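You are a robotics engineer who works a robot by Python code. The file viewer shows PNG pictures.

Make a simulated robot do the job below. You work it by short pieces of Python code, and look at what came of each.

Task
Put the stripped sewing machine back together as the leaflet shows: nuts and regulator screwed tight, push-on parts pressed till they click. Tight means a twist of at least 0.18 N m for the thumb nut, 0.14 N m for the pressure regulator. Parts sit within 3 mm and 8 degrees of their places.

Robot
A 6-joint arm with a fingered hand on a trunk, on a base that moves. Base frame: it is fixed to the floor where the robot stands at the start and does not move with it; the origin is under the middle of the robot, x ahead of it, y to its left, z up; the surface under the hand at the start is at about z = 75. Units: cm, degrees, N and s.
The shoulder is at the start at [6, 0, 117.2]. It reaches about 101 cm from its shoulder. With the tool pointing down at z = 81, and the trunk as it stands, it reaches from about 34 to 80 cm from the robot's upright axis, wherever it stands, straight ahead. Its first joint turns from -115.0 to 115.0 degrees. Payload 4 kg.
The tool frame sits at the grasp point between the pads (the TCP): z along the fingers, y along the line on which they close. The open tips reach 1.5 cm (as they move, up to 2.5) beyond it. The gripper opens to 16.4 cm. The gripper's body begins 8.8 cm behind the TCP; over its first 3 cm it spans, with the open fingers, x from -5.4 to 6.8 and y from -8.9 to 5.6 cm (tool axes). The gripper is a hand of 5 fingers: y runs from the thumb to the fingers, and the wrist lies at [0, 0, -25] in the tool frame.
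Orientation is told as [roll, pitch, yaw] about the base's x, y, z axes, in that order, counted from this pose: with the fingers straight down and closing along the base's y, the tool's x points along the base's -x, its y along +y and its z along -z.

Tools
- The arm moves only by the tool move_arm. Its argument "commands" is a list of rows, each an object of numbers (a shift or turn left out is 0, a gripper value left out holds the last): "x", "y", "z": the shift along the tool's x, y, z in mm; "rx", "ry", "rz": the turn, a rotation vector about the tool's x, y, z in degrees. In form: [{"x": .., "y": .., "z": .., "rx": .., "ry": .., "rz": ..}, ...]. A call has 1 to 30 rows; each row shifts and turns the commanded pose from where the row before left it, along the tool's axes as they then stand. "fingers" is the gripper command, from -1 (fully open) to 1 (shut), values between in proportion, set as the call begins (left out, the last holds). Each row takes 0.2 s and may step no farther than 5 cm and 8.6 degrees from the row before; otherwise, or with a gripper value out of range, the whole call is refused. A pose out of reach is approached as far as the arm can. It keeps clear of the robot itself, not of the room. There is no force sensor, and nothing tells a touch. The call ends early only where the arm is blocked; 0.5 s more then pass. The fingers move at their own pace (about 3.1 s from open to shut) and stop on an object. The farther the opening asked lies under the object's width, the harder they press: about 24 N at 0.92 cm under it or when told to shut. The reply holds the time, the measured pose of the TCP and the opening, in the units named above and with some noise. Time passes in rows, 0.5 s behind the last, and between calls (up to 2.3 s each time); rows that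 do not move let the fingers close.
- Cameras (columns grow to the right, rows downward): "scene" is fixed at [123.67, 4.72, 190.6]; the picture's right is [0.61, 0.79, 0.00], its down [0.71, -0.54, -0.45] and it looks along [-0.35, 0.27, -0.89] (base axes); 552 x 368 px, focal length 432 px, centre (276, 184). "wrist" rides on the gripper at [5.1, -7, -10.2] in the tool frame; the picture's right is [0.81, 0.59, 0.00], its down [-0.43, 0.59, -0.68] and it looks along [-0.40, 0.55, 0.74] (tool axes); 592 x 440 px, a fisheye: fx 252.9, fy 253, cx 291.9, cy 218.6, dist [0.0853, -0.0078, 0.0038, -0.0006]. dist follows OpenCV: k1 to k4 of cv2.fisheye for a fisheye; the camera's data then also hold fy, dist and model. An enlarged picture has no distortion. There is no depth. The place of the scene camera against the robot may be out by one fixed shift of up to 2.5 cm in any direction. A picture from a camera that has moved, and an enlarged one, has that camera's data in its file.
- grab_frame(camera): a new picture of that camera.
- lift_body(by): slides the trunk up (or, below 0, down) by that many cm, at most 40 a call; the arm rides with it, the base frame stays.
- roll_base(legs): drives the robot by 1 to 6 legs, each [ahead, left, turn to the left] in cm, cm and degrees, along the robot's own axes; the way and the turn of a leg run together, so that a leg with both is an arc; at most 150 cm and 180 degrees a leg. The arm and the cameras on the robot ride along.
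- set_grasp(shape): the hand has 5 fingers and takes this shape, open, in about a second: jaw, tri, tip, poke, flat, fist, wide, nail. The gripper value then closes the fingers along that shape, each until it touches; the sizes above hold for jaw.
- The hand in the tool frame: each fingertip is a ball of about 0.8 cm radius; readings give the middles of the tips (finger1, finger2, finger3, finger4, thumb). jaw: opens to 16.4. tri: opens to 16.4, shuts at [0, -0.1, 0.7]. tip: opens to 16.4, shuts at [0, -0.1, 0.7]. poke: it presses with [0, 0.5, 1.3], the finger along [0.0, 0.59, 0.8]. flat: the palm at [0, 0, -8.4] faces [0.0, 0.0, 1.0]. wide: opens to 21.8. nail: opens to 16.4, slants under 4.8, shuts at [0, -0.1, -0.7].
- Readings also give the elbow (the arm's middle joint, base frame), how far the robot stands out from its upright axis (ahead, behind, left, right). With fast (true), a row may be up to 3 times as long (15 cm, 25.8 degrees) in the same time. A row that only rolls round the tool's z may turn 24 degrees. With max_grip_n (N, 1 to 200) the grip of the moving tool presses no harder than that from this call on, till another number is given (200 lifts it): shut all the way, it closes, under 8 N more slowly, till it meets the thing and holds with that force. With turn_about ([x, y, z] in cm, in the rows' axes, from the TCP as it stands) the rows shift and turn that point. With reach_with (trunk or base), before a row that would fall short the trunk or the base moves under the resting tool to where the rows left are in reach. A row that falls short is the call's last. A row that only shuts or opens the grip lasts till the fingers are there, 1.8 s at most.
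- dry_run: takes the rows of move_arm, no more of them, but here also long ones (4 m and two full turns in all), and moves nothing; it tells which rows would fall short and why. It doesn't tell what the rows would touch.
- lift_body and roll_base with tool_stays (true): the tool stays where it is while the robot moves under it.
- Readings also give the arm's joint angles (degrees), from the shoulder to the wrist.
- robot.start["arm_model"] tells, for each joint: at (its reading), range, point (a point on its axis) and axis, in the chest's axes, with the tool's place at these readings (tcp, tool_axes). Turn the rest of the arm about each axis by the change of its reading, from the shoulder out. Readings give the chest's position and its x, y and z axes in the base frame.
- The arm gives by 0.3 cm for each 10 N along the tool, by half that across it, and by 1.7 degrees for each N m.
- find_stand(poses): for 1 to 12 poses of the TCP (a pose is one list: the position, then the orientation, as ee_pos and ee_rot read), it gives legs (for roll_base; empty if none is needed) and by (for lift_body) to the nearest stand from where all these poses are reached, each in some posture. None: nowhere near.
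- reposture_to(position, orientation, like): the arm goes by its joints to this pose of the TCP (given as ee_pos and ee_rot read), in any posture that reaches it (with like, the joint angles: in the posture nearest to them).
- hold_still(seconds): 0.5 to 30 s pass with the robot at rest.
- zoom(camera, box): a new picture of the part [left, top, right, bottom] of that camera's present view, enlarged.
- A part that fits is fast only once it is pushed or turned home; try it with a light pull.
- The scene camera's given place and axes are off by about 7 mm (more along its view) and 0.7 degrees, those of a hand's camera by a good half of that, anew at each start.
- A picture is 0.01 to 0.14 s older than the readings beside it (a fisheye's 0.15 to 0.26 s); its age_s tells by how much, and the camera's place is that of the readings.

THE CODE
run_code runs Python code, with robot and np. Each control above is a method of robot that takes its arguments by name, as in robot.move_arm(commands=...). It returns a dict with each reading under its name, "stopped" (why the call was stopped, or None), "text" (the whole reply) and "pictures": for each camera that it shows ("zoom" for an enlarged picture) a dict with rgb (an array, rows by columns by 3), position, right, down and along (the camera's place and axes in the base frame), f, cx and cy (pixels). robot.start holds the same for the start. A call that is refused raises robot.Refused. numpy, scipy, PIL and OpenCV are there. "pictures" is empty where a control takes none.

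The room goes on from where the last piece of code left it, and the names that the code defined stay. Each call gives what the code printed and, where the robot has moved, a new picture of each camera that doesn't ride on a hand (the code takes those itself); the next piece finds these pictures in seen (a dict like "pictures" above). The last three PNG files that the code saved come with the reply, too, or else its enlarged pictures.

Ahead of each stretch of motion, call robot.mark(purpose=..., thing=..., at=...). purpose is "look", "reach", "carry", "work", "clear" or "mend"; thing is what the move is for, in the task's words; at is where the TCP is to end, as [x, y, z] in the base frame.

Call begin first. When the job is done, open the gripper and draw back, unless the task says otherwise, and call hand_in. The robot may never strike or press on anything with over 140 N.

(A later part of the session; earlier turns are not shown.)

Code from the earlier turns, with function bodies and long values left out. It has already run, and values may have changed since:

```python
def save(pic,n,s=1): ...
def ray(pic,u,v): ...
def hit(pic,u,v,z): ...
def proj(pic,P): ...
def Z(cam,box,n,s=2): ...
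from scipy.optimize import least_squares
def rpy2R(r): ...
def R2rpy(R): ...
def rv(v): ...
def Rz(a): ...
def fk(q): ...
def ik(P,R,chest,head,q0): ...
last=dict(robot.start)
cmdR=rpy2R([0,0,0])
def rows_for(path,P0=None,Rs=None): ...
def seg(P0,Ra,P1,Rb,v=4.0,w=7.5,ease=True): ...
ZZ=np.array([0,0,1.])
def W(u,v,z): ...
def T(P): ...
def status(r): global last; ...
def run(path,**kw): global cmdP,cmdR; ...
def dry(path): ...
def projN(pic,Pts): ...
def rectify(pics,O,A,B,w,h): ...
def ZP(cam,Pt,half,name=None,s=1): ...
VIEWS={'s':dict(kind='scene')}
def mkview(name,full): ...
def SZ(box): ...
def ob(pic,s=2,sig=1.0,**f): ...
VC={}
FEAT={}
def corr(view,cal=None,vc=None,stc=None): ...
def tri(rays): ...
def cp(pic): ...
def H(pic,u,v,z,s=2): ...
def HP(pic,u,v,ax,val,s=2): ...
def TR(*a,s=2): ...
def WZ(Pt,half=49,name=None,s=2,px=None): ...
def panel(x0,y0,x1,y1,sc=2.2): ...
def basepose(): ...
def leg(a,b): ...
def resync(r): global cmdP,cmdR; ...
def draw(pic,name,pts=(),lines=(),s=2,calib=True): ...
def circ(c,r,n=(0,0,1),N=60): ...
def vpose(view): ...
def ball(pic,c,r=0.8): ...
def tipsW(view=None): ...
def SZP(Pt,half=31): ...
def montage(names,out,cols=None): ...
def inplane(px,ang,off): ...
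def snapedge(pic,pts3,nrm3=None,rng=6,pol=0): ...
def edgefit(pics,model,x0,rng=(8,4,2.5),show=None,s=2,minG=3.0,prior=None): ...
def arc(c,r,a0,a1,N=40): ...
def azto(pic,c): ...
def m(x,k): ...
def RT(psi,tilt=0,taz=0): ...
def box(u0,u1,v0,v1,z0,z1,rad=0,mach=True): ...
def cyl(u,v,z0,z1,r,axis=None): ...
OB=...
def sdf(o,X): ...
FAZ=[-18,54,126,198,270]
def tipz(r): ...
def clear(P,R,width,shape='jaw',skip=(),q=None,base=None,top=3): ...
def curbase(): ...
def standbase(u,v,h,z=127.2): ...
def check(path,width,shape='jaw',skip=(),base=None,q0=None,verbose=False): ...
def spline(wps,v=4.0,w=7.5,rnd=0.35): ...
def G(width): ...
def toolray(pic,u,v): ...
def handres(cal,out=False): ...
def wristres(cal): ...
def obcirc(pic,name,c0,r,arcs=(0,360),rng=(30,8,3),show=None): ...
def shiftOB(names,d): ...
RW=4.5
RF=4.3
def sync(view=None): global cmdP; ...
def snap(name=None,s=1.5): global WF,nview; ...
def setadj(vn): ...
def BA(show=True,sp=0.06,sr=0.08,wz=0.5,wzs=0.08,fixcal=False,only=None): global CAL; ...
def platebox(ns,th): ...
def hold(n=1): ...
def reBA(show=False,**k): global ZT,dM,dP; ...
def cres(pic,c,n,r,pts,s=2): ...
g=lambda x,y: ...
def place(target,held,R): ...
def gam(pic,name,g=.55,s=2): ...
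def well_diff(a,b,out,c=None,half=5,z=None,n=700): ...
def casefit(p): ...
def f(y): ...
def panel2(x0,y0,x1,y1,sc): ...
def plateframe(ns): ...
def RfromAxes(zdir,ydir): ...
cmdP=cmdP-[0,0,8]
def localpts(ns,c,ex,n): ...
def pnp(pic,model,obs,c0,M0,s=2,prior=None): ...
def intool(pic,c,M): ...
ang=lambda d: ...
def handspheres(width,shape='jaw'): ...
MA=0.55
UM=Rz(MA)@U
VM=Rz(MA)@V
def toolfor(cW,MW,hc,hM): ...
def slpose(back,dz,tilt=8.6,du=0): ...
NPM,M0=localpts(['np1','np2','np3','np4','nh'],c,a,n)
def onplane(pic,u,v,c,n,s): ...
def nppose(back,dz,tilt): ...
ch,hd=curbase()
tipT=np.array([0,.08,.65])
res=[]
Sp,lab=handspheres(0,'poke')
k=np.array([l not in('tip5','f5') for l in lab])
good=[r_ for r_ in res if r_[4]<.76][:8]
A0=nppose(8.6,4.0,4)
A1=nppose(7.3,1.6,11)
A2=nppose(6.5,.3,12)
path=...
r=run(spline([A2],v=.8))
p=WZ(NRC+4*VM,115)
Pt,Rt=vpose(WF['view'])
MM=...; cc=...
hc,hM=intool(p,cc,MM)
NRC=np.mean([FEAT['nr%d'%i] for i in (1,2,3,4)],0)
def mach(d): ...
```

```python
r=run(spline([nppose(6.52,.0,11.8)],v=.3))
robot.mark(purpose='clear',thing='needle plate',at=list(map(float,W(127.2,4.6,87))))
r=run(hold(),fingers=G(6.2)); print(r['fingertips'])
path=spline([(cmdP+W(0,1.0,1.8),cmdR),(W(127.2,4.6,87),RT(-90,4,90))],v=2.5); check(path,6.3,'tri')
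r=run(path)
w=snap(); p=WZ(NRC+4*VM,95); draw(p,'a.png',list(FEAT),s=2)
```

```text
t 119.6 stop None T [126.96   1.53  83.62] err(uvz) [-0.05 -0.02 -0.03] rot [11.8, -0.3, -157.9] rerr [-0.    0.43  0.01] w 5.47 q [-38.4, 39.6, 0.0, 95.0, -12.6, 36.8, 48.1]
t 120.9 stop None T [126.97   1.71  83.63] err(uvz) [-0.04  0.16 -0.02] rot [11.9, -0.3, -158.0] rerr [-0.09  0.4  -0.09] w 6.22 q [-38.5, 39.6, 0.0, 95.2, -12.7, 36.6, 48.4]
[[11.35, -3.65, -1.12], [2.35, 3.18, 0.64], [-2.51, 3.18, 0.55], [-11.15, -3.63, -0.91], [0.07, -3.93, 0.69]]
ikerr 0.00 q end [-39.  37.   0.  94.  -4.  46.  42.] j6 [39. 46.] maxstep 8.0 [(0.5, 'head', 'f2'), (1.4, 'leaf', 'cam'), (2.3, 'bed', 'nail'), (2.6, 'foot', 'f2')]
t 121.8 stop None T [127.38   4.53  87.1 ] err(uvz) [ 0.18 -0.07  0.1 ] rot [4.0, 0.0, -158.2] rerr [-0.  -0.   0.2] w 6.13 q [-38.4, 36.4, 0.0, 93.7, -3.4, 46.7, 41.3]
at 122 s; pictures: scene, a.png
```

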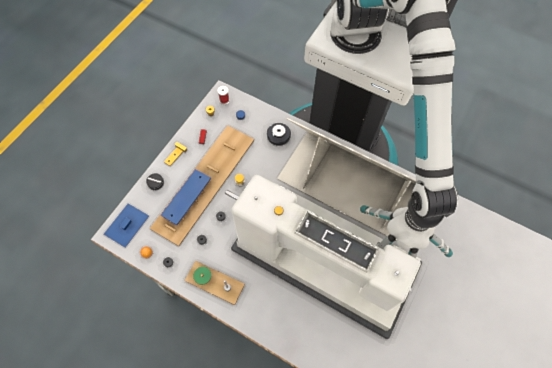

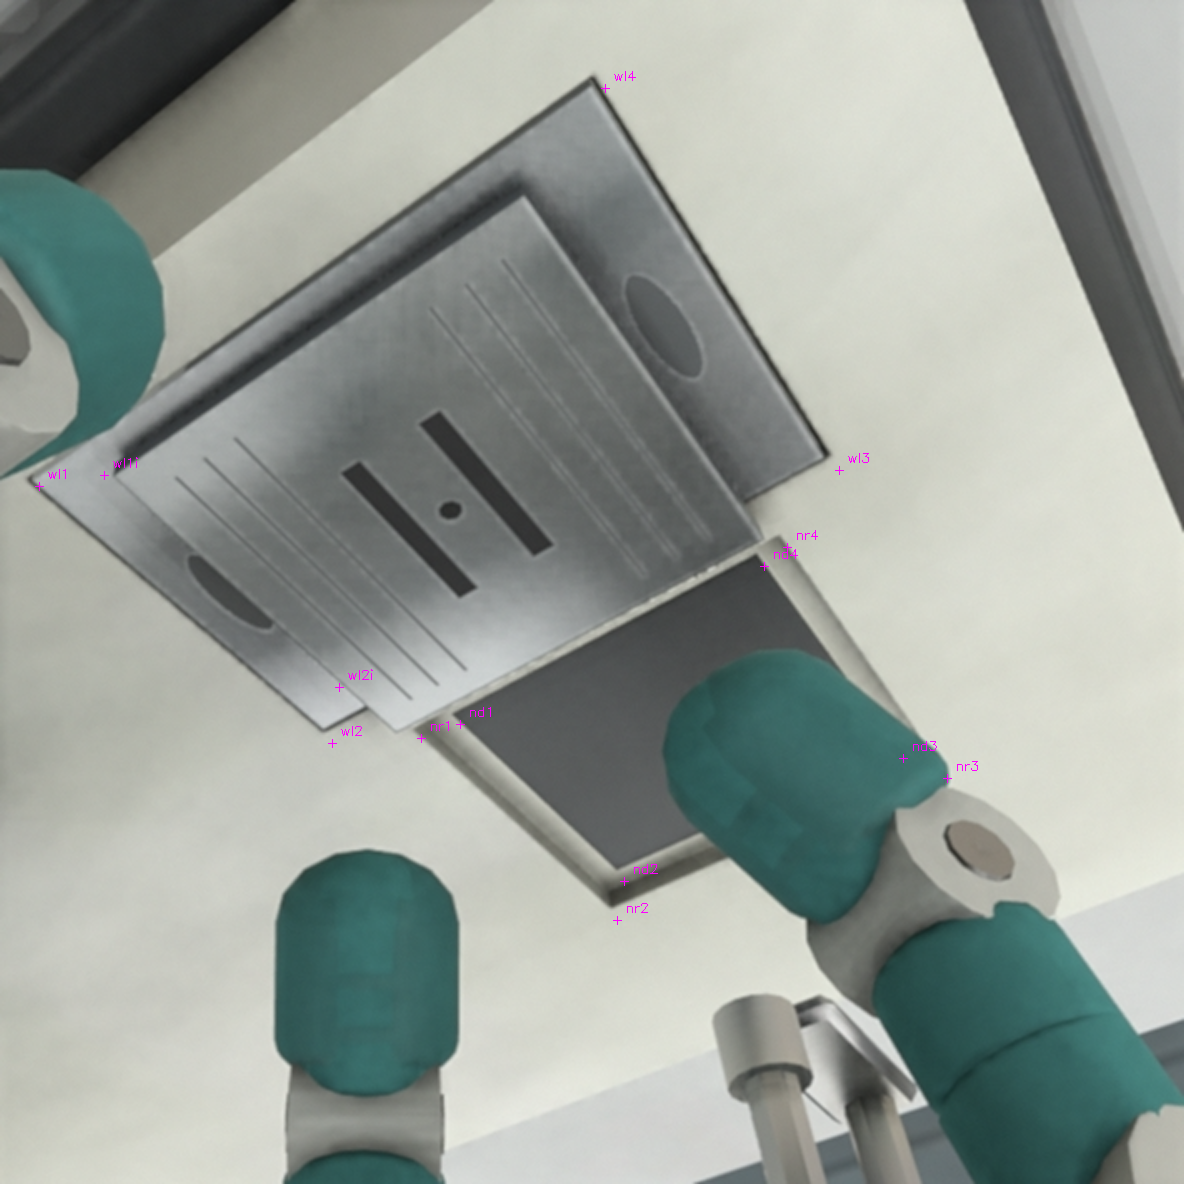

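```python
ob(p,wl4=(594,73),wl3=(832,455),wl1=(27,479),wl2=(324,733),nr4=(780,535),nd4=(757,554),nr1=(414,728),nd1=(453,714),nr2=(611,908),nd2=(617,869)); reBA(); sync()
NRC=np.mean([FEAT['nr%d'%i] for i in (1,2,3,4)],0); MB=np.c_[UM,VM,ZZ]
cc,MM=pnp(p,NPM,dict(np1=(113,475),np2=(526,196),np3=(764,540),np4=(396,733),nh=(451,510),Ao2=(439,410),Ai2=(418,423),Ai3=(534,557),Ao3=(554,545),Bi2=(360,461),Bo2=(341,473),Bo3=(459,598),Bi3=(478,588)),NRC+6.5*VM+[0,0,.4],MB)
print('centre',mach(cc-NRC),'tilt',np.degrees(T(MM[:,2])[:2]),'yaw',ang(MM[:,0])-MA); NPC=cc
Rk=RT(48,40,52)
def pk_(v,z,u=0): return (NRC+u*UM+v*VM+[0,0,z+.8]-Rk@tipT,Rk)
v0=mach(cc-NRC)[1]+2.2
path=spline([(W(139,5.5,88),RT(-85,2,90)),(W(144,6,88),RT(-20,12,40)),(W(138,6,86),RT(45,36,45)),pk_(v0,2.6,2.5),pk_(v0,1.0)],w=8.4); print(len(path))
q=check(path,0,'poke',verbose=True)
check([pk_(v,.3) for v in np.linspace(v0,2.2,8)],0,'poke',skip=['bed'],q0=q,verbose=True)
```

```text
cost 70.4 cal [ 0.02  0.38  0.95  0.03  0.03  0.01  0.53  1.37 -0.38 -0.13 -0.67 -0.39] sd wt [0.02 0.02 0.07] last view [ 0.06 -0.11  0.07 -0.12 -0.04 -0.01]
sync [ 0.1  -0.21  0.12]
pnp rms px 0.8
centre [-0.09  6.45  0.4 ] tilt [-0.31 -0.19] yaw -0.15433653700934064
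22
[129.28   4.57  87.27] [-40.  38.   0.  91.  -3.  48.  42.] 0.0 [(0.8, 'head', 'f3'), (2.4, 'leaf', 'cam')]
[133.23   4.95  87.57] [-43.  42.   0.  84.  -3.  52.  43.] 0.0 [(0.9, 'head', 'f3'), (2.7, 'foot', 'f3')]
[137.19   5.33  87.86] [-46.  46.   0.  76.  -2.  56.  42.] 0.0 [(2.0, 'head', 'f3'), (5.3, 'leaf', 'palm')]
[139.55   5.56  87.99] [-47.  49.   0.  70.  -3.  60.  36.] 0.0 [(4.7, 'head', 'f3'), (6.7, 'leaf', 'palm')]
[140.3    5.63  88.  ] [-48.  51.   0.  68.  -4.  62.  29.] 0.0 [(6.4, 'head', 'f3'), (7.4, 'leaf', 'palm')]
[140.93   5.69  88.  ] [-49.  52.   0.  65.  -6.  64.  22.] 0.0 [(6.9, 'head', 'f4'), (7.9, 'leaf', 'palm')]
[141.56   5.76  88.  ] [-50.  54.   0.  63.  -7.  66.  15.] 0.0 [(6.6, 'head', 'f4'), (8.4, 'leaf', 'palm')]
[142.2    5.82  88.  ] [-51.  55.   0.  61.  -8.  67.   8.] 0.0 [(6.6, 'head', 'f4'), (8.5, 'leaf', 'cam')]
[142.83   5.88  88.  ] [-52.  56.   0.  59. -10.  69.   2.] 0.0 [(7.0, 'head', 'f4'), (8.0, 'leaf', 'cam')]
[143.36   5.94  87.98] [-53.  57.   0.  57. -11.  70.  -5.] 0.0 [(7.6, 'leaf', 'cam'), (7.7, 'head', 'f4')]
[143.47   5.98  87.89] [-53.  58.   0.  56. -13.  71. -12.] 0.0 [(6.9, 'leaf', 'cam'), (8.4, 'head', 'f4')]
[143.11   6.    87.71] [-54.  59.   0.  55. -15.  72. -19.] 0.0 [(6.1, 'leaf', 'cam'), (8.9, 'head', 'f4')]
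[142.4    6.    87.47] [-55.  59.   0.  55. -18.  74. -25.] 0.0 [(5.2, 'leaf', 'cam'), (9.1, 'bed', 'tip5')]
[141.67   6.    87.22] [-55.  59.   0.  56. -21.  74. -31.] 0.0 [(4.5, 'leaf', 'cam'), (8.3, 'bed', 'tip5')]
[140.94   6.    86.98] [-56.  59.   0.  57. -24.  75. -37.] 0.0 [(3.9, 'leaf', 'cam'), (7.6, 'bed', 'tip5')]
[140.21   6.    86.74] [-57.  59.   0.  59. -27.  74. -43.] 0.0 [(3.6, 'leaf', 'cam'), (6.9, 'bed', 'tip5')]
[139.47   6.    86.49] [-57.  58.   0.  62. -30.  73. -48.] 0.0 [(3.4, 'leaf', 'cam'), (6.2, 'bed', 'tip5')]
[138.73   6.    86.25] [-58.  57.   0.  65. -34.  72. -53.] 0.0 [(3.4, 'leaf', 'cam'), (5.5, 'bed', 'tip5')]
[136.68   5.69  85.87] [-58.  54.   0.  72. -39.  68. -57.] 0.0 [(3.0, 'leaf', 'cam'), (4.1, 'bed', 'tip5')]
[132.81   4.84  85.43] [-56.  50.   0.  82. -44.  62. -54.] 0.0 [(3.2, 'leaf', 'cam'), (3.3, 'bed', 'tip5')]
[129.02   4.17  84.58] [-54.  47.   0.  90. -50.  57. -50.] 0.0 [(2.1, 'leaf', 'wrist'), (2.4, 'bed', 'tip5')]
[127.34   4.15  83.5 ] [-53.  47.   0.  93. -51.  55. -48.] 0.0 [(0.5, 'leaf', 'wrist'), (1.4, 'bed', 'tip5')]
ikerr 0.00 q end [-53.  47.   0.  93. -51.  55. -48.] j6 [48. 75.] maxstep 10.0 [(0.5, 'leaf', 'wrist'), (0.8, 'head', 'f3'), (1.4, 'bed', 'tip5'), (2.5, 'foot', 'f3')]
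[127.34   4.15  82.8 ] [-53.  47.   0.  93. -52.  55. -48.] 0.0 [(0.6, 'leaf', 'wrist'), (3.1, 'gusB2', 'f1')]
[127.35   3.23  82.8 ] [-52.  48.   0.  92. -52.  55. -49.] 0.0 [(0.8, 'leaf', 'wrist'), (3.2, 'head', 'f4')]
[127.36   2.31  82.8 ] [-52.  49.   0.  90. -52.  55. -50.] 0.0 [(1.1, 'leaf', 'wrist'), (2.6, 'head', 'f4')]
[127.37   1.39  82.8 ] [-51.  49.   0.  89. -52.  55. -51.] 0.0 [(1.2, 'leaf', 'forearm'), (2.1, 'head', 'f4')]
[127.38   0.47  82.8 ] [-50.  50.   0.  87. -52.  55. -52.] 0.0 [(1.1, 'leaf', 'forearm'), (1.8, 'head', 'f4')]
[127.39  -0.45  82.8 ] [-50.  51.   0.  86. -51.  55. -53.] 0.0 [(1.2, 'leaf', 'forearm'), (1.5, 'head', 'f4')]
[127.4   -1.37  82.8 ] [-49.  52.   0.  84. -51.  55. -54.] 0.0 [(1.3, 'head', 'f4'), (1.4, 'leaf', 'forearm')]
[127.4   -2.29  82.8 ] [-48.  52.   0.  83. -51.  55. -55.] 0.0 [(0.7, 'foot', 'f5'), (0.8, 'head', 'f5')]
ikerr 0.00 q end [-48.  52.   0.  83. -51.  55. -55.] j6 [55. 55.] maxstep 2.0 [(0.6, 'leaf', 'wrist'), (0.7, 'foot', 'f5'), (0.8, 'head', 'f5'), (3.1, 'gusB2', 'f1')]
at 122 s; pictures: none, as the robot has not moved
```

```python
import inspect
print(status() if callable(status) else '')
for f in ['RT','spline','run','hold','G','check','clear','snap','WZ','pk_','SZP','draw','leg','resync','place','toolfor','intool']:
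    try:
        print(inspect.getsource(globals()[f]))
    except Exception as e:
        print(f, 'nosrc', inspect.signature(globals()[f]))
print(list(OB.keys()))
print({k:np.round(T(v),2) if np.shape(v)==(3,) else v for k,v in FEAT.items()})
```

```text
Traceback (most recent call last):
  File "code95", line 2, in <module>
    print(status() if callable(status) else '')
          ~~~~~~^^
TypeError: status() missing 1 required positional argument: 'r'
at 122 s; pictures: none, as the robot has not moved
```

```python
print(T(NRC),T(NPC),v0,Rk,tipT,len(path))
snap('a.png',1.5)
p=SZP(W(115,0,88),60); save(p,'b.png',2)
save(robot.grab_frame(camera='scene')['pictures']['scene'],'c.png',2)
```

```text
[127.21  -4.78  81.15] [127.06   1.67  81.55] 8.646479795715145 [[-0.94  0.28 -0.18]
 [ 0.33  0.71 -0.62]
 [-0.04 -0.64 -0.77]] [0.   0.08 0.65] 22
at 122 s; pictures: a.png, b.png, c.png
```

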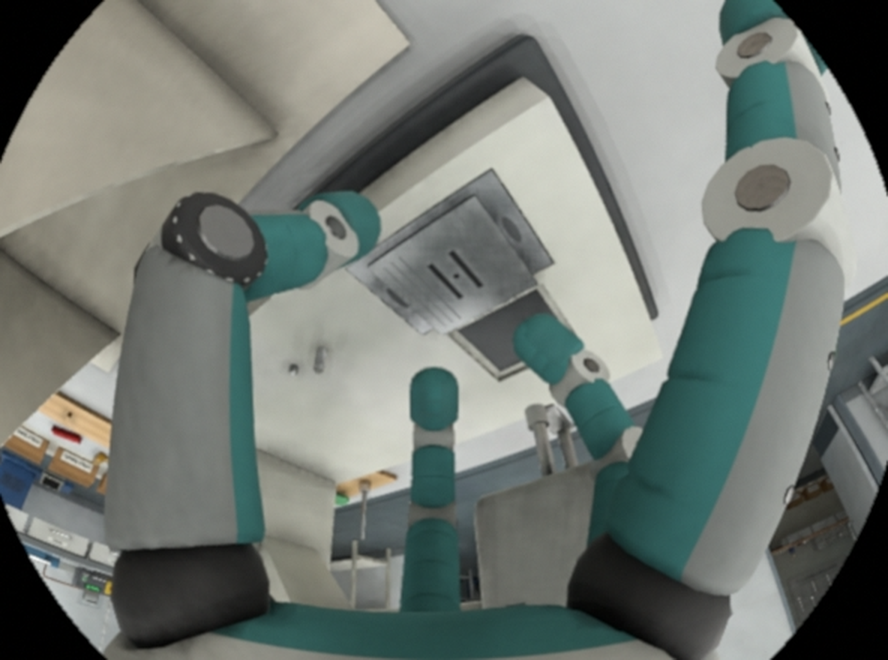

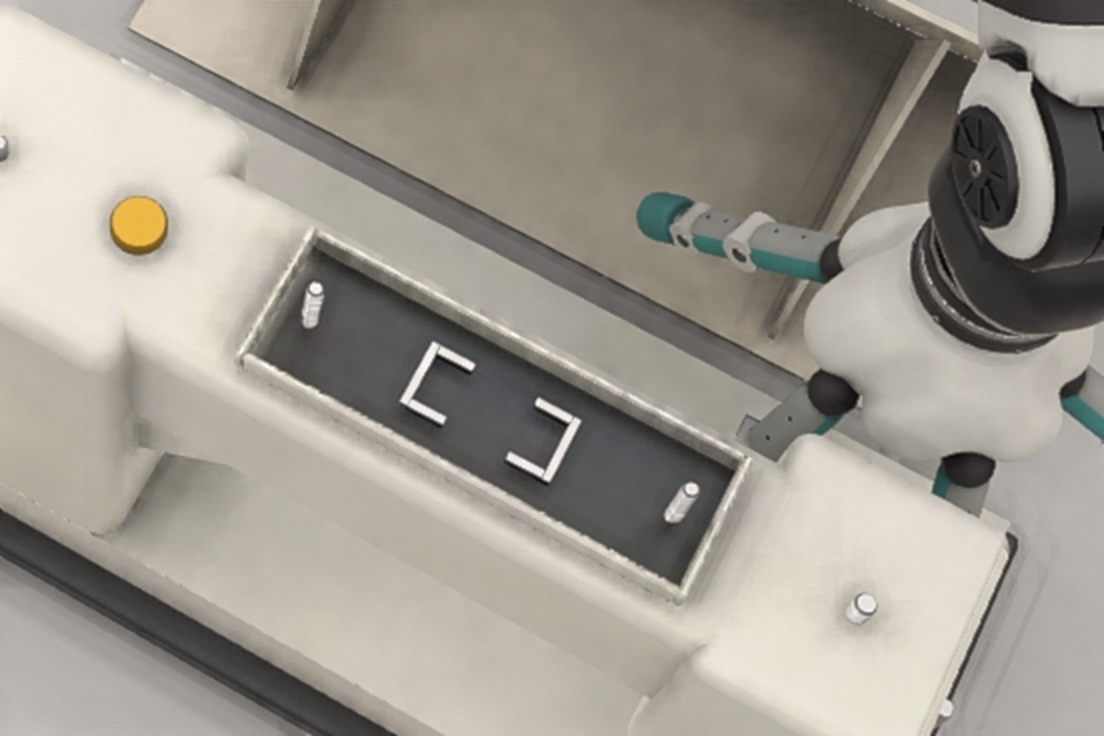

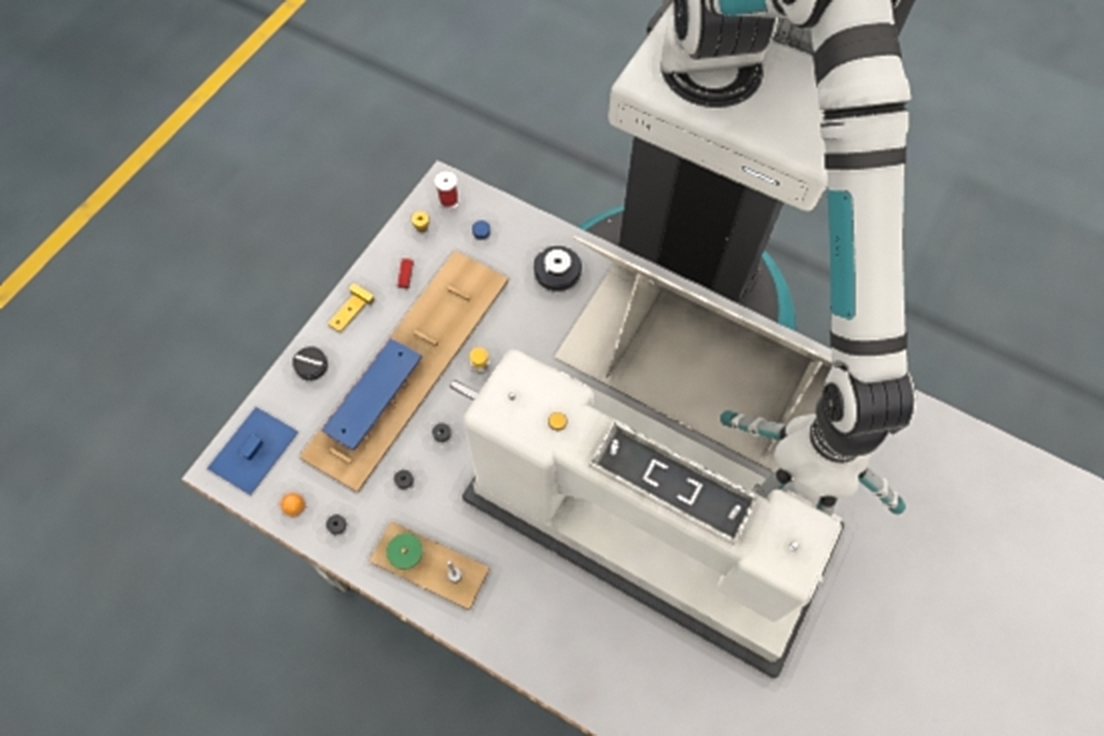

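```python
q=check(path,0,'poke',verbose=True)
for v,z in ((v0,.4),(6,.4),(4,.4),(2.2,.4),(2.2,0),(1.5,0)):
    print(v,z,clear(*pk_(v,z),0,'poke',top=5))
```

```text
[129.28   4.57  87.27] [-40.  38.   0.  91.  -3.  48.  42.] 0.0 [(0.8, 'head', 'f3'), (2.4, 'leaf', 'cam')]
[133.23   4.95  87.57] [-43.  42.   0.  84.  -3.  52.  43.] 0.0 [(0.9, 'head', 'f3'), (2.7, 'foot', 'f3')]
[137.19   5.33  87.86] [-46.  46.   0.  76.  -2.  56.  42.] 0.0 [(2.0, 'head', 'f3'), (5.3, 'leaf', 'palm')]
[139.55   5.56  87.99] [-47.  49.   0.  70.  -3.  60.  36.] 0.0 [(4.7, 'head', 'f3'), (6.7, 'leaf', 'palm')]
[140.3    5.63  88.  ] [-48.  51.   0.  68.  -4.  62.  29.] 0.0 [(6.4, 'head', 'f3'), (7.4, 'leaf', 'palm')]
[140.93   5.69  88.  ] [-49.  52.   0.  65.  -6.  64.  22.] 0.0 [(6.9, 'head', 'f4'), (7.9, 'leaf', 'palm')]
[141.56   5.76  88.  ] [-50.  54.   0.  63.  -7.  66.  15.] 0.0 [(6.6, 'head', 'f4'), (8.4, 'leaf', 'palm')]
[142.2    5.82  88.  ] [-51.  55.   0.  61.  -8.  67.   8.] 0.0 [(6.6, 'head', 'f4'), (8.5, 'leaf', 'cam')]
[142.83   5.88  88.  ] [-52.  56.   0.  59. -10.  69.   2.] 0.0 [(7.0, 'head', 'f4'), (8.0, 'leaf', 'cam')]
[143.36   5.94  87.98] [-53.  57.   0.  57. -11.  70.  -5.] 0.0 [(7.6, 'leaf', 'cam'), (7.7, 'head', 'f4')]
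[143.47   5.98  87.89] [-53.  58.   0.  56. -13.  71. -12.] 0.0 [(6.9, 'leaf', 'cam'), (8.4, 'head', 'f4')]
[143.11   6.    87.71] [-54.  59.   0.  55. -15.  72. -19.] 0.0 [(6.1, 'leaf', 'cam'), (8.9, 'head', 'f4')]
[142.4    6.    87.47] [-55.  59.   0.  55. -18.  74. -25.] 0.0 [(5.2, 'leaf', 'cam'), (9.1, 'bed', 'tip5')]
[141.67   6.    87.22] [-55.  59.   0.  56. -21.  74. -31.] 0.0 [(4.5, 'leaf', 'cam'), (8.3, 'bed', 'tip5')]
[140.94   6.    86.98] [-56.  59.   0.  57. -24.  75. -37.] 0.0 [(3.9, 'leaf', 'cam'), (7.6, 'bed', 'tip5')]
[140.21   6.    86.74] [-57.  59.   0.  59. -27.  74. -43.] 0.0 [(3.6, 'leaf', 'cam'), (6.9, 'bed', 'tip5')]
[139.47   6.    86.49] [-57.  58.   0.  62. -30.  73. -48.] 0.0 [(3.4, 'leaf', 'cam'), (6.2, 'bed', 'tip5')]
[138.73   6.    86.25] [-58.  57.   0.  65. -34.  72. -53.] 0.0 [(3.4, 'leaf', 'cam'), (5.5, 'bed', 'tip5')]
[136.68   5.69  85.87] [-58.  54.   0.  72. -39.  68. -57.] 0.0 [(3.0, 'leaf', 'cam'), (4.1, 'bed', 'tip5')]
[132.81   4.84  85.43] [-56.  50.   0.  82. -44.  62. -54.] 0.0 [(3.2, 'leaf', 'cam'), (3.3, 'bed', 'tip5')]
[129.02   4.17  84.58] [-54.  47.   0.  90. -50.  57. -50.] 0.0 [(2.1, 'leaf', 'wrist'), (2.4, 'bed', 'tip5')]
[127.34   4.15  83.5 ] [-53.  47.   0.  93. -51.  55. -48.] 0.0 [(0.5, 'leaf', 'wrist'), (1.4, 'bed', 'tip5')]
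ikerr 0.00 q end [-53.  47.   0.  93. -51.  55. -48.] j6 [48. 75.] maxstep 10.0 [(0.5, 'leaf', 'wrist'), (0.8, 'head', 'f3'), (1.4, 'bed', 'tip5'), (2.5, 'foot', 'f3')]
8.646479795715145 0.4 [(0.5, 'leaf', 'wrist'), (0.8, 'bed', 'tip5'), (3.2, 'gusB2', 'f1'), (3.8, 'head', 'f4'), (4.1, 'gusB3', 'f1')]
6 0.4 [(0.8, 'bed', 'tip5'), (1.5, 'leaf', 'wrist'), (2.1, 'head', 'f4'), (3.6, 'foot', 'f4'), (5.2, 'plate', 'f2')]
4 0.4 [(0.7, 'bed', 'f2'), (1.4, 'head', 'f4'), (2.0, 'leaf', 'wrist'), (2.4, 'foot', 'f4'), (5.2, 'plate', 'f2')]
2.2 0.4 [(0.7, 'bed', 'f2'), (0.7, 'foot', 'f5'), (0.8, 'head', 'f5'), (2.8, 'leaf', 'wrist'), (5.2, 'arm', 'cam')]
2.2 0 [(0.3, 'bed', 'f2'), (0.7, 'foot', 'f5'), (0.9, 'head', 'f5'), (2.7, 'leaf', 'wrist'), (4.8, 'plate', 'f2')]
1.5 0 [(0.0, 'foot', 'f5'), (0.2, 'head', 'f5'), (0.3, 'bed', 'f2'), (3.1, 'leaf', 'wrist'), (4.5, 'arm', 'cam')]
at 122 s; pictures: none, as the robot has not moved
```

```python
res=[]
for psi in (36,42,48,54,60):
  for ln in (38,40,42):
    for az in (40,44,48,52,56):
        Rk=RT(psi,ln,az); m_=9; w_=None
        for v,z in ((v0,.4),(4,.4),(2.2,.4),(2.2,0)):
            for d,n,l in clear(*pk_(v,z),0,'poke',top=5):
                if l=='tip5' or n=='bed' and l=='f5': continue
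                if n=='bed': d+=.5
                if d<m_: m_=d; w_=(v,z,n,l)
        dn=Rk.T@[0,0,-1]
        res.append((m_,psi,ln,az,w_,round(dn@[0,-.15,.97]+.13,2)))
for r_ in sorted(res,reverse=True)[:14]: print(r_)
print(RW,RF,FAZ,OB['leaf'])
```

```text
(0.7, 48, 42, 48, (2.2, 0.4, 'foot', 'f5'), np.float64(0.75))
(0.6, 54, 42, 52, (2.2, 0, 'bed', 'f3'), np.float64(0.75))
(0.6, 42, 42, 44, (2.2, 0, 'bed', 'f2'), np.float64(0.75))
(0.6, 42, 40, 48, (2.2, 0.4, 'head', 'palm'), np.float64(0.78))
(0.5, 54, 42, 48, (2.2, 0.4, 'head', 'f5'), np.float64(0.75))
(0.5, 54, 40, 52, (2.2, 0.4, 'head', 'f5'), np.float64(0.78))
(0.5, 48, 42, 52, (2.2, 0, 'bed', 'f2'), np.float64(0.75))
(0.5, 48, 42, 44, (2.2, 0.4, 'head', 'f5'), np.float64(0.75))
(0.5, 48, 40, 52, (np.float64(8.646479795715145), 0.4, 'leaf', 'wrist'), np.float64(0.78))
(0.5, 48, 40, 48, (2.2, 0.4, 'head', 'f5'), np.float64(0.78))
(0.5, 42, 42, 48, (2.2, 0, 'bed', 'f2'), np.float64(0.75))
(0.4, 60, 42, 52, (2.2, 0, 'bed', 'f3'), np.float64(0.75))
(0.4, 42, 42, 40, (2.2, 0.4, 'head', 'f5'), np.float64(0.75))
(0.4, 42, 40, 52, (2.2, 0.4, 'head', 'f4'), np.float64(0.78))
4.5 4.3 [-18, 54, 126, 198, 270] ('box', array([94.38, 60.81, 87.94]), array([[ 0.92,  0.19,  0.33],
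       [ 0.38, -0.47, -0.8 ],
       [ 0.  ,  0.86, -0.51]]), array([20.95, 15.14,  0.3 ]), 0)
at 122 s; pictures: none, as the robot has not moved
```

```python
Rk=RT(48,42,48)
wps=[(W(139.5,5.6,88),RT(-84,4,90)),(W(143,6,88),RT(-30,12,50)),(W(138.5,6,86.2),RT(40,38,48)),pk_(v0,2.2,3.0),pk_(v0,1.2,-.09)]
path=spline(wps,v=4.2,w=8)
check(path,0,'poke',verbose=False); print(len(path))
```

```text
ikerr 0.00 q end [-54.  48.   0.  90. -51.  60. -50.] j6 [48. 73.] maxstep 8.0 [(0.8, 'head', 'f3'), (1.4, 'bed', 'f3'), (1.5, 'leaf', 'wrist'), (2.5, 'foot', 'f3')]
23
at 122 s; pictures: none, as the robot has not moved
```

```python
robot.mark(purpose='reach',thing='needle plate',at=[float(x) for x in path[-1][0]])
r=robot.set_grasp(shape='poke'); status(r)
r=run(path)
print(last['fingertips'])
snap()
tp=tipsW()[4]; print(mach(tp-NRC))
def sq(c,h,z=None):
    return np.array([c+a*h*UM+b*h*VM for a,b in ((1,1),(1,-1),(-1,-1),(-1,1),(1,1))])
def dens(L,n=12): 
    L=np.array(L); return np.concatenate([np.linspace(a,b,n) for a,b in zip(L,L[1:])])
draw(WF,'a.png',lines=[dens(sq(NRC,3.05)),dens(sq(NPC,3.0)),ball(WF,tp)],s=2)
p=SZP(W(130,5,90),50); save(p,'b.png',2)
```

```text
t 123.4 stop None T [127.36   4.56  87.08] err(uvz) [ 0.06  0.18 -0.04] rot [4.0, -0.1, -158.2] rerr [-0.04  0.09  0.2 ] w 0.02 q [-38.4, 36.5, 0.0, 93.6, -3.3, 46.8, 41.2]
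t 128.4 stop None T [127.04   4.43  83.75] err(uvz) [-0.24  0.29  0.06] rot [-42.1, 0.2, -20.4] rerr [-0.02  0.22  0.  ] w 0.02 q [-53.4, 47.5, 0.0, 91.1, -50.7, 59.4, -49.7]
[[2.62, -0.7, -3.26], [1.64, 2.06, -3.22], [-1.54, 2.14, -3.16], [-2.59, -0.74, -3.22], [0.0, 0.04, 0.61]]
[-0.34  8.87  2.07]
at 128 s; pictures: scene, a.png, b.png
```

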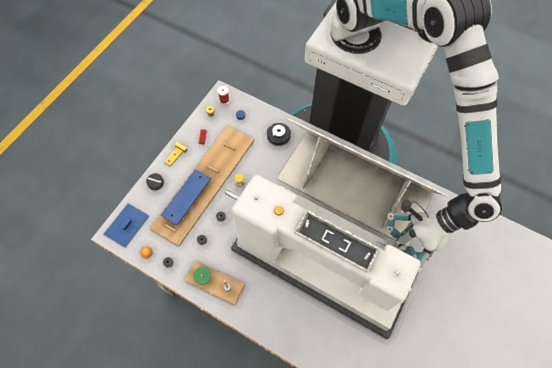

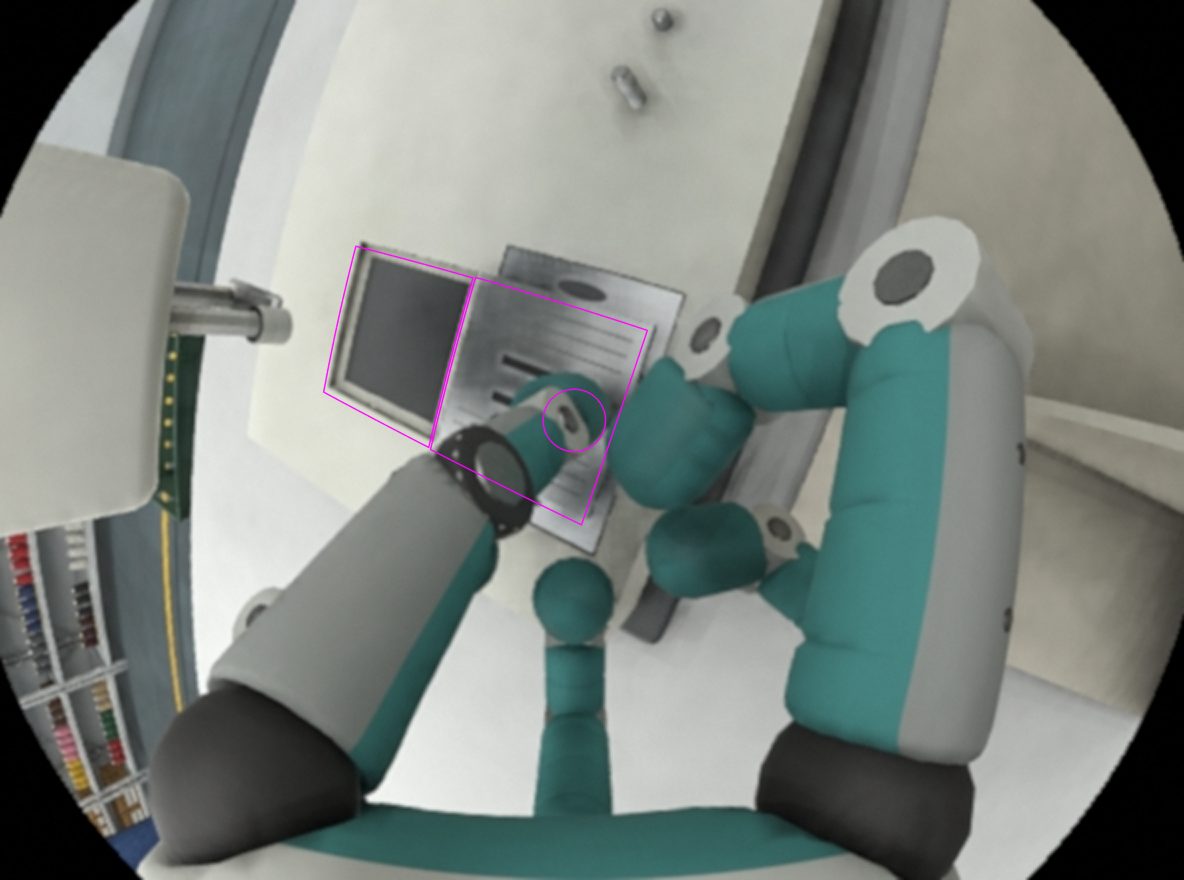

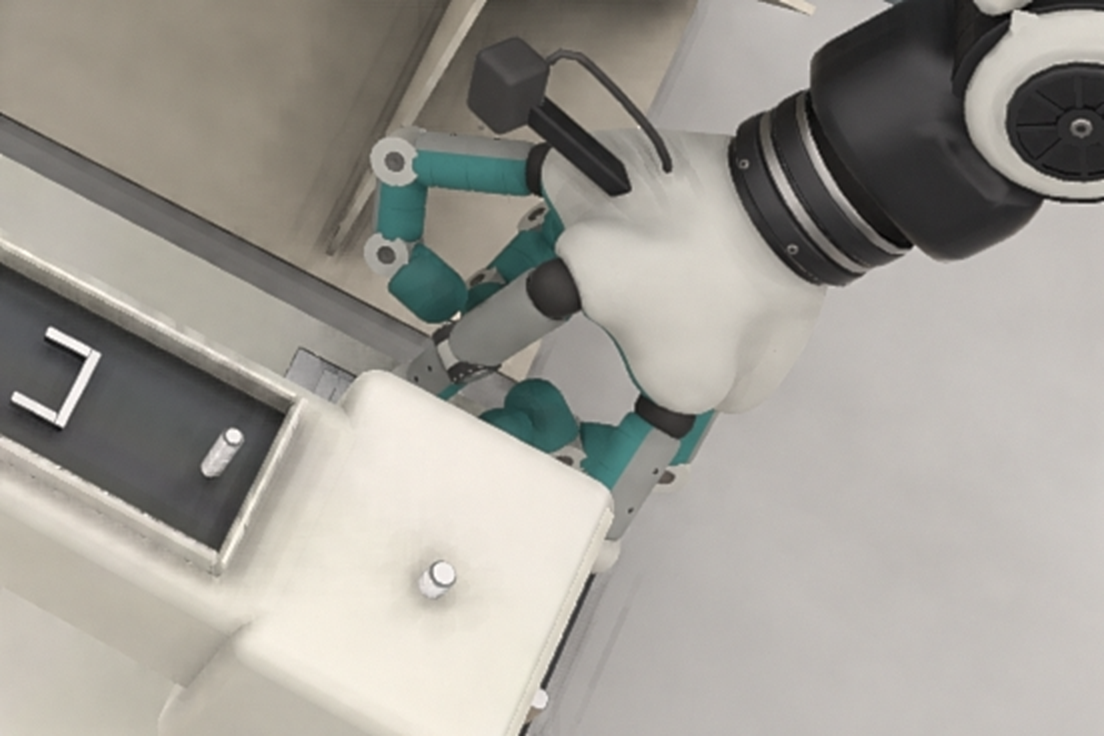

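```python
z1=WZ(None,px=(250,195),half=100,name='a.png',s=2)
z2=WZ(None,px=(205,165),half=55,name='b.png',s=2)
print(z1['rgb'].shape)
```

```text
(592, 592, 3)
at 128 s; pictures: a.png, b.png
```

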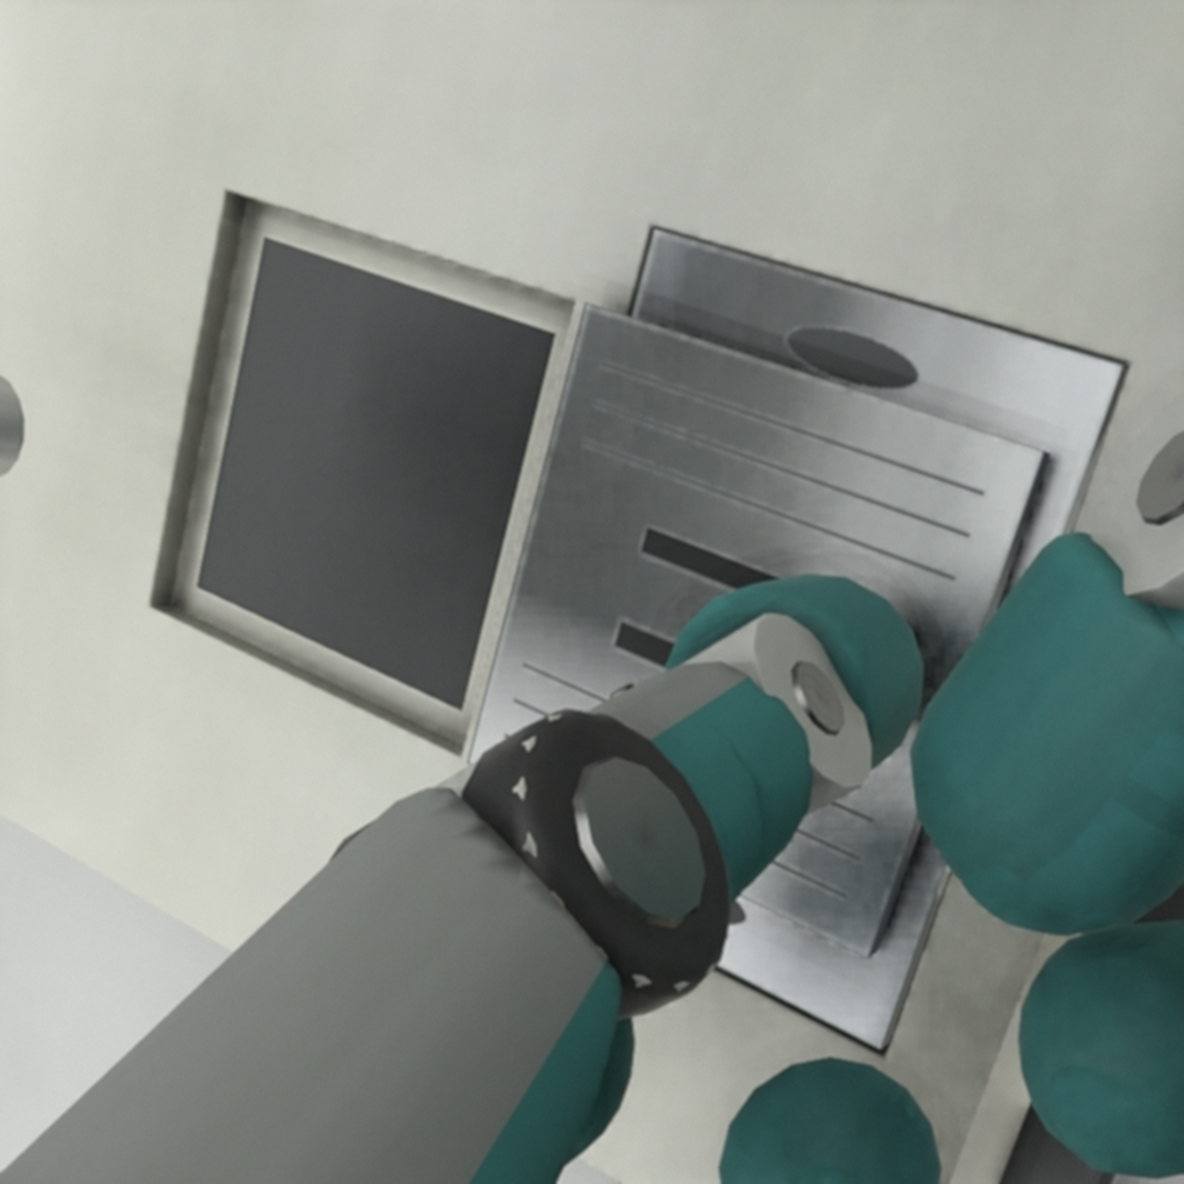

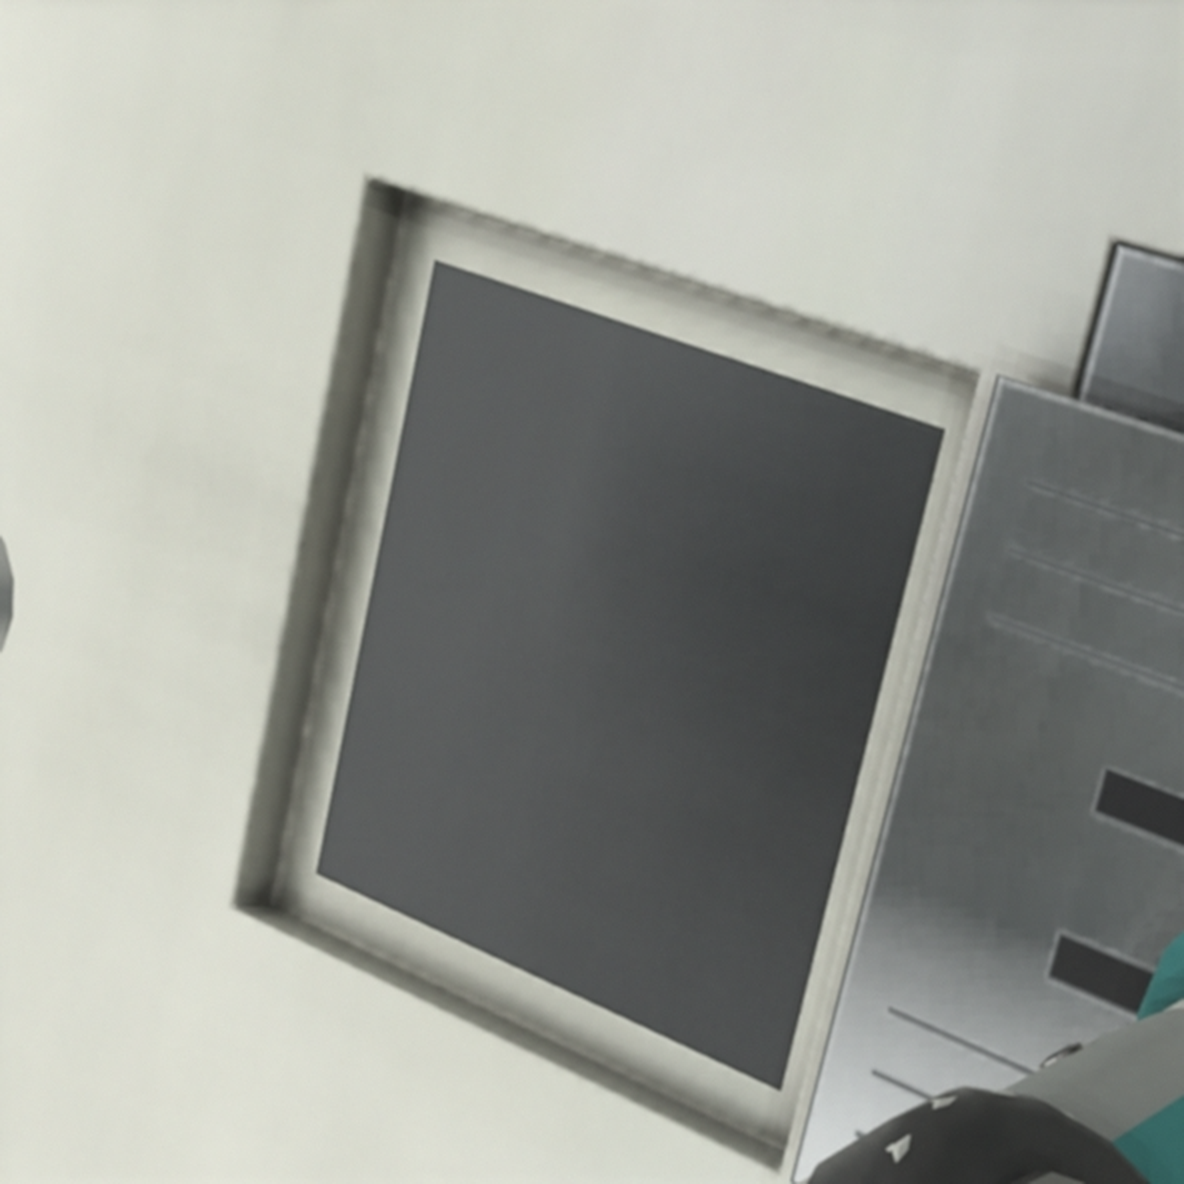

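```python
def fixview(pics_obs,sp=.15,sr=.15):
    """pics_obs: list of (pic,{name or point:(u,v)}) of the same view; known landmarks -> view correction"""
    vn=pics_obs[0][0]['view']; a=VIEWS[vn]['adj']
    def f(x):
        VC[vn]=x; r=[]
        for p,o in pics_obs:
            c=cp(p)
            for n,uv in o.items():
                X=FEAT[n]; oo,d=ray(c,uv[0]/2,uv[1]/2); r.append(np.cross(X-oo,d)/.025)
        return np.r_[np.concatenate(r),(x[:3]-a[:3])/sp,(x[3:]-a[3:])/sr]
    s=least_squares(f,a.copy(),loss='soft_l1',f_scale=2); r=f(s.x)
    print('fix',T(s.x[:3]-a[:3]),s.x[3:]-a[3:],'res mm',np.round(np.linalg.norm(r[:-6].reshape(-1,3),axis=1)*.25,2))
o1=dict(nd1=(555,334),nd2=(265,238),nd3=(198,587),nd4=(461,709),nr2=(226,189),nr3=(150,605),nr1=(575,300),nr4=(462,756),wl1=(1129,362),wl2=(652,225),wl4=(885,1054))
fixview([(z1,o1)])
ob(z1,**o1)
z3=WZ(FEAT['gst']/2+FEAT['gpin']/2,half=40)
draw(z3,'a.png',pts=['gst','gpin'])
tp=tipsW()[4]; print('tip',mach(tp-NRC))
for uv in ((584,304),(1044,451),(868,955),(470,762)): print(mach(onplane(z1,*uv,NRC+[0,0,.4],ZZ,2)-NRC))
print('cmd tip',mach(cmdP+cmdR@tipT-NRC))
```

```text
fix [ 0.21 -0.11  0.09] [ 0.02 -0.08  0.07] res mm [0.08 0.13 0.14 0.13 0.16 0.13 0.15 0.1  0.09 0.21 0.13]
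tip [-0.13  8.77  2.17]
[-3.03  3.47  0.4 ]
[-3.04  9.48  0.4 ]
[2.91 9.44 0.4 ]
[2.9 3.5 0.4]
cmd tip [-0.09  8.65  2.  ]
at 128 s; pictures: a.png
```

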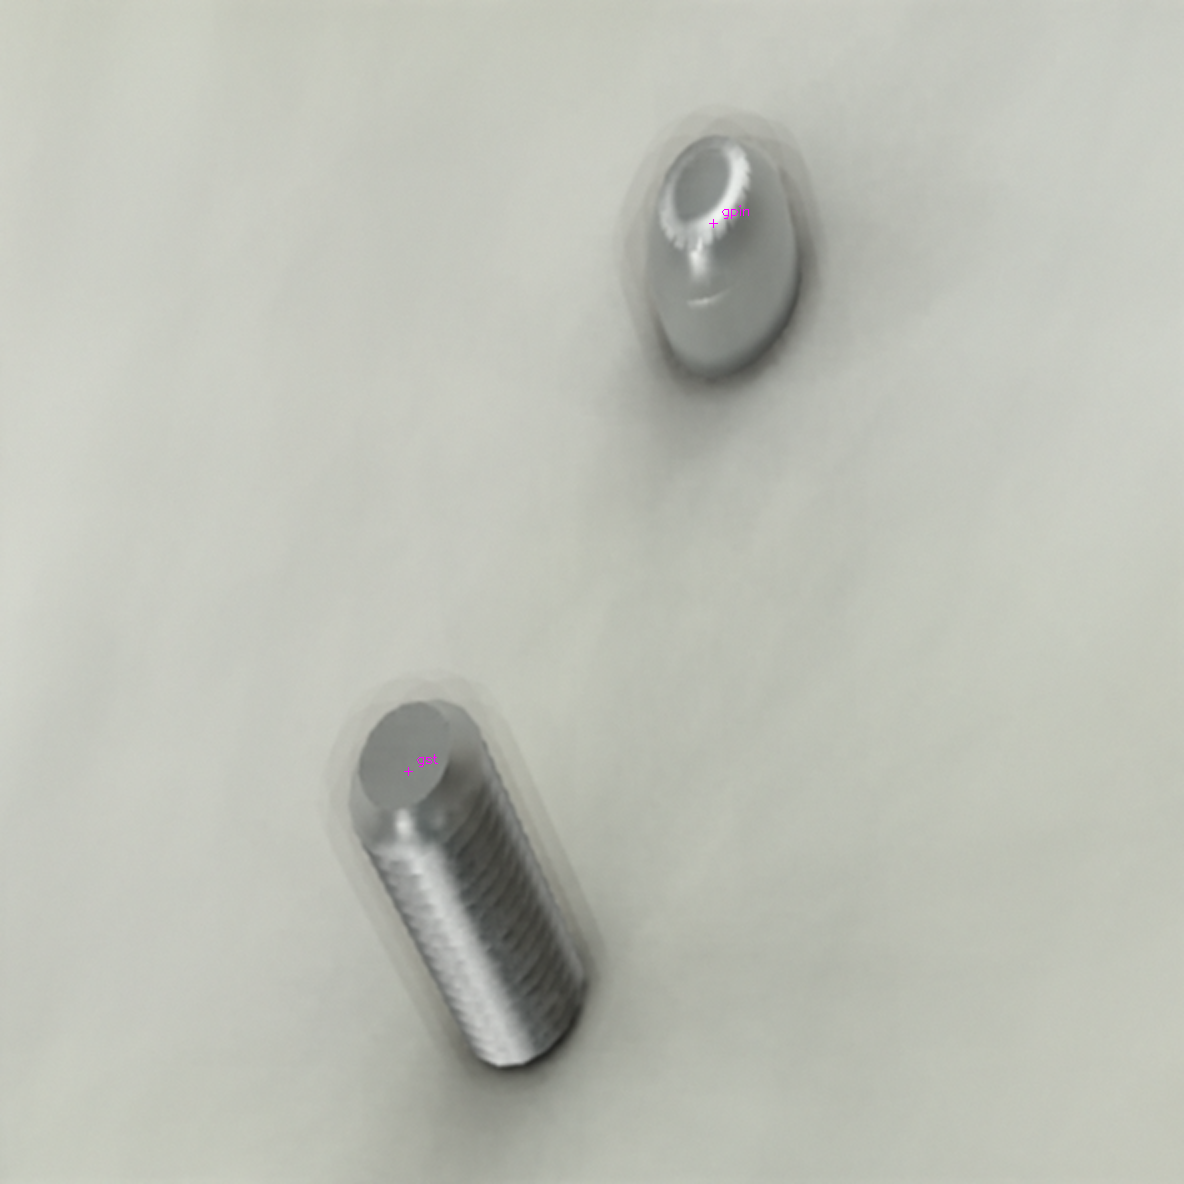

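```python
ob(z3,gst=(405,755),gpinT=(702,186))
P0=cmdP.copy()
P1=P0+[0,0,-1.17]+.04*UM-.1*VM
P2=P1-5.0*VM+.065*UM
robot.mark(purpose='work',thing='needle plate',at=[float(x) for x in P2])
path=[(P0+(P1-P0)*t,Rk) for t in (.5,.85,1,1)]+[(P1+(P2-P1)*t,Rk) for t in (.05,.15,.3,.45,.6,.75,.88,.97,1)]
r=run(path); print(last['fingertips'][4])
snap()
z1=WZ(NRC+1*VM,half=100,name='a.png',s=2)
```

```text
t 131.5 stop None T [127.46  -0.72  82.76] err(uvz) [0.02 0.23 0.24] rot [-41.6, -0.1, -20.4] rerr [ 0.34 -0.23  0.  ] w 0.02 q [-49.7, 52.7, 0.0, 82.6, -50.6, 59.1, -54.8]
[0.0, 0.04, 0.61]
at 131 s; pictures: scene, a.png
```

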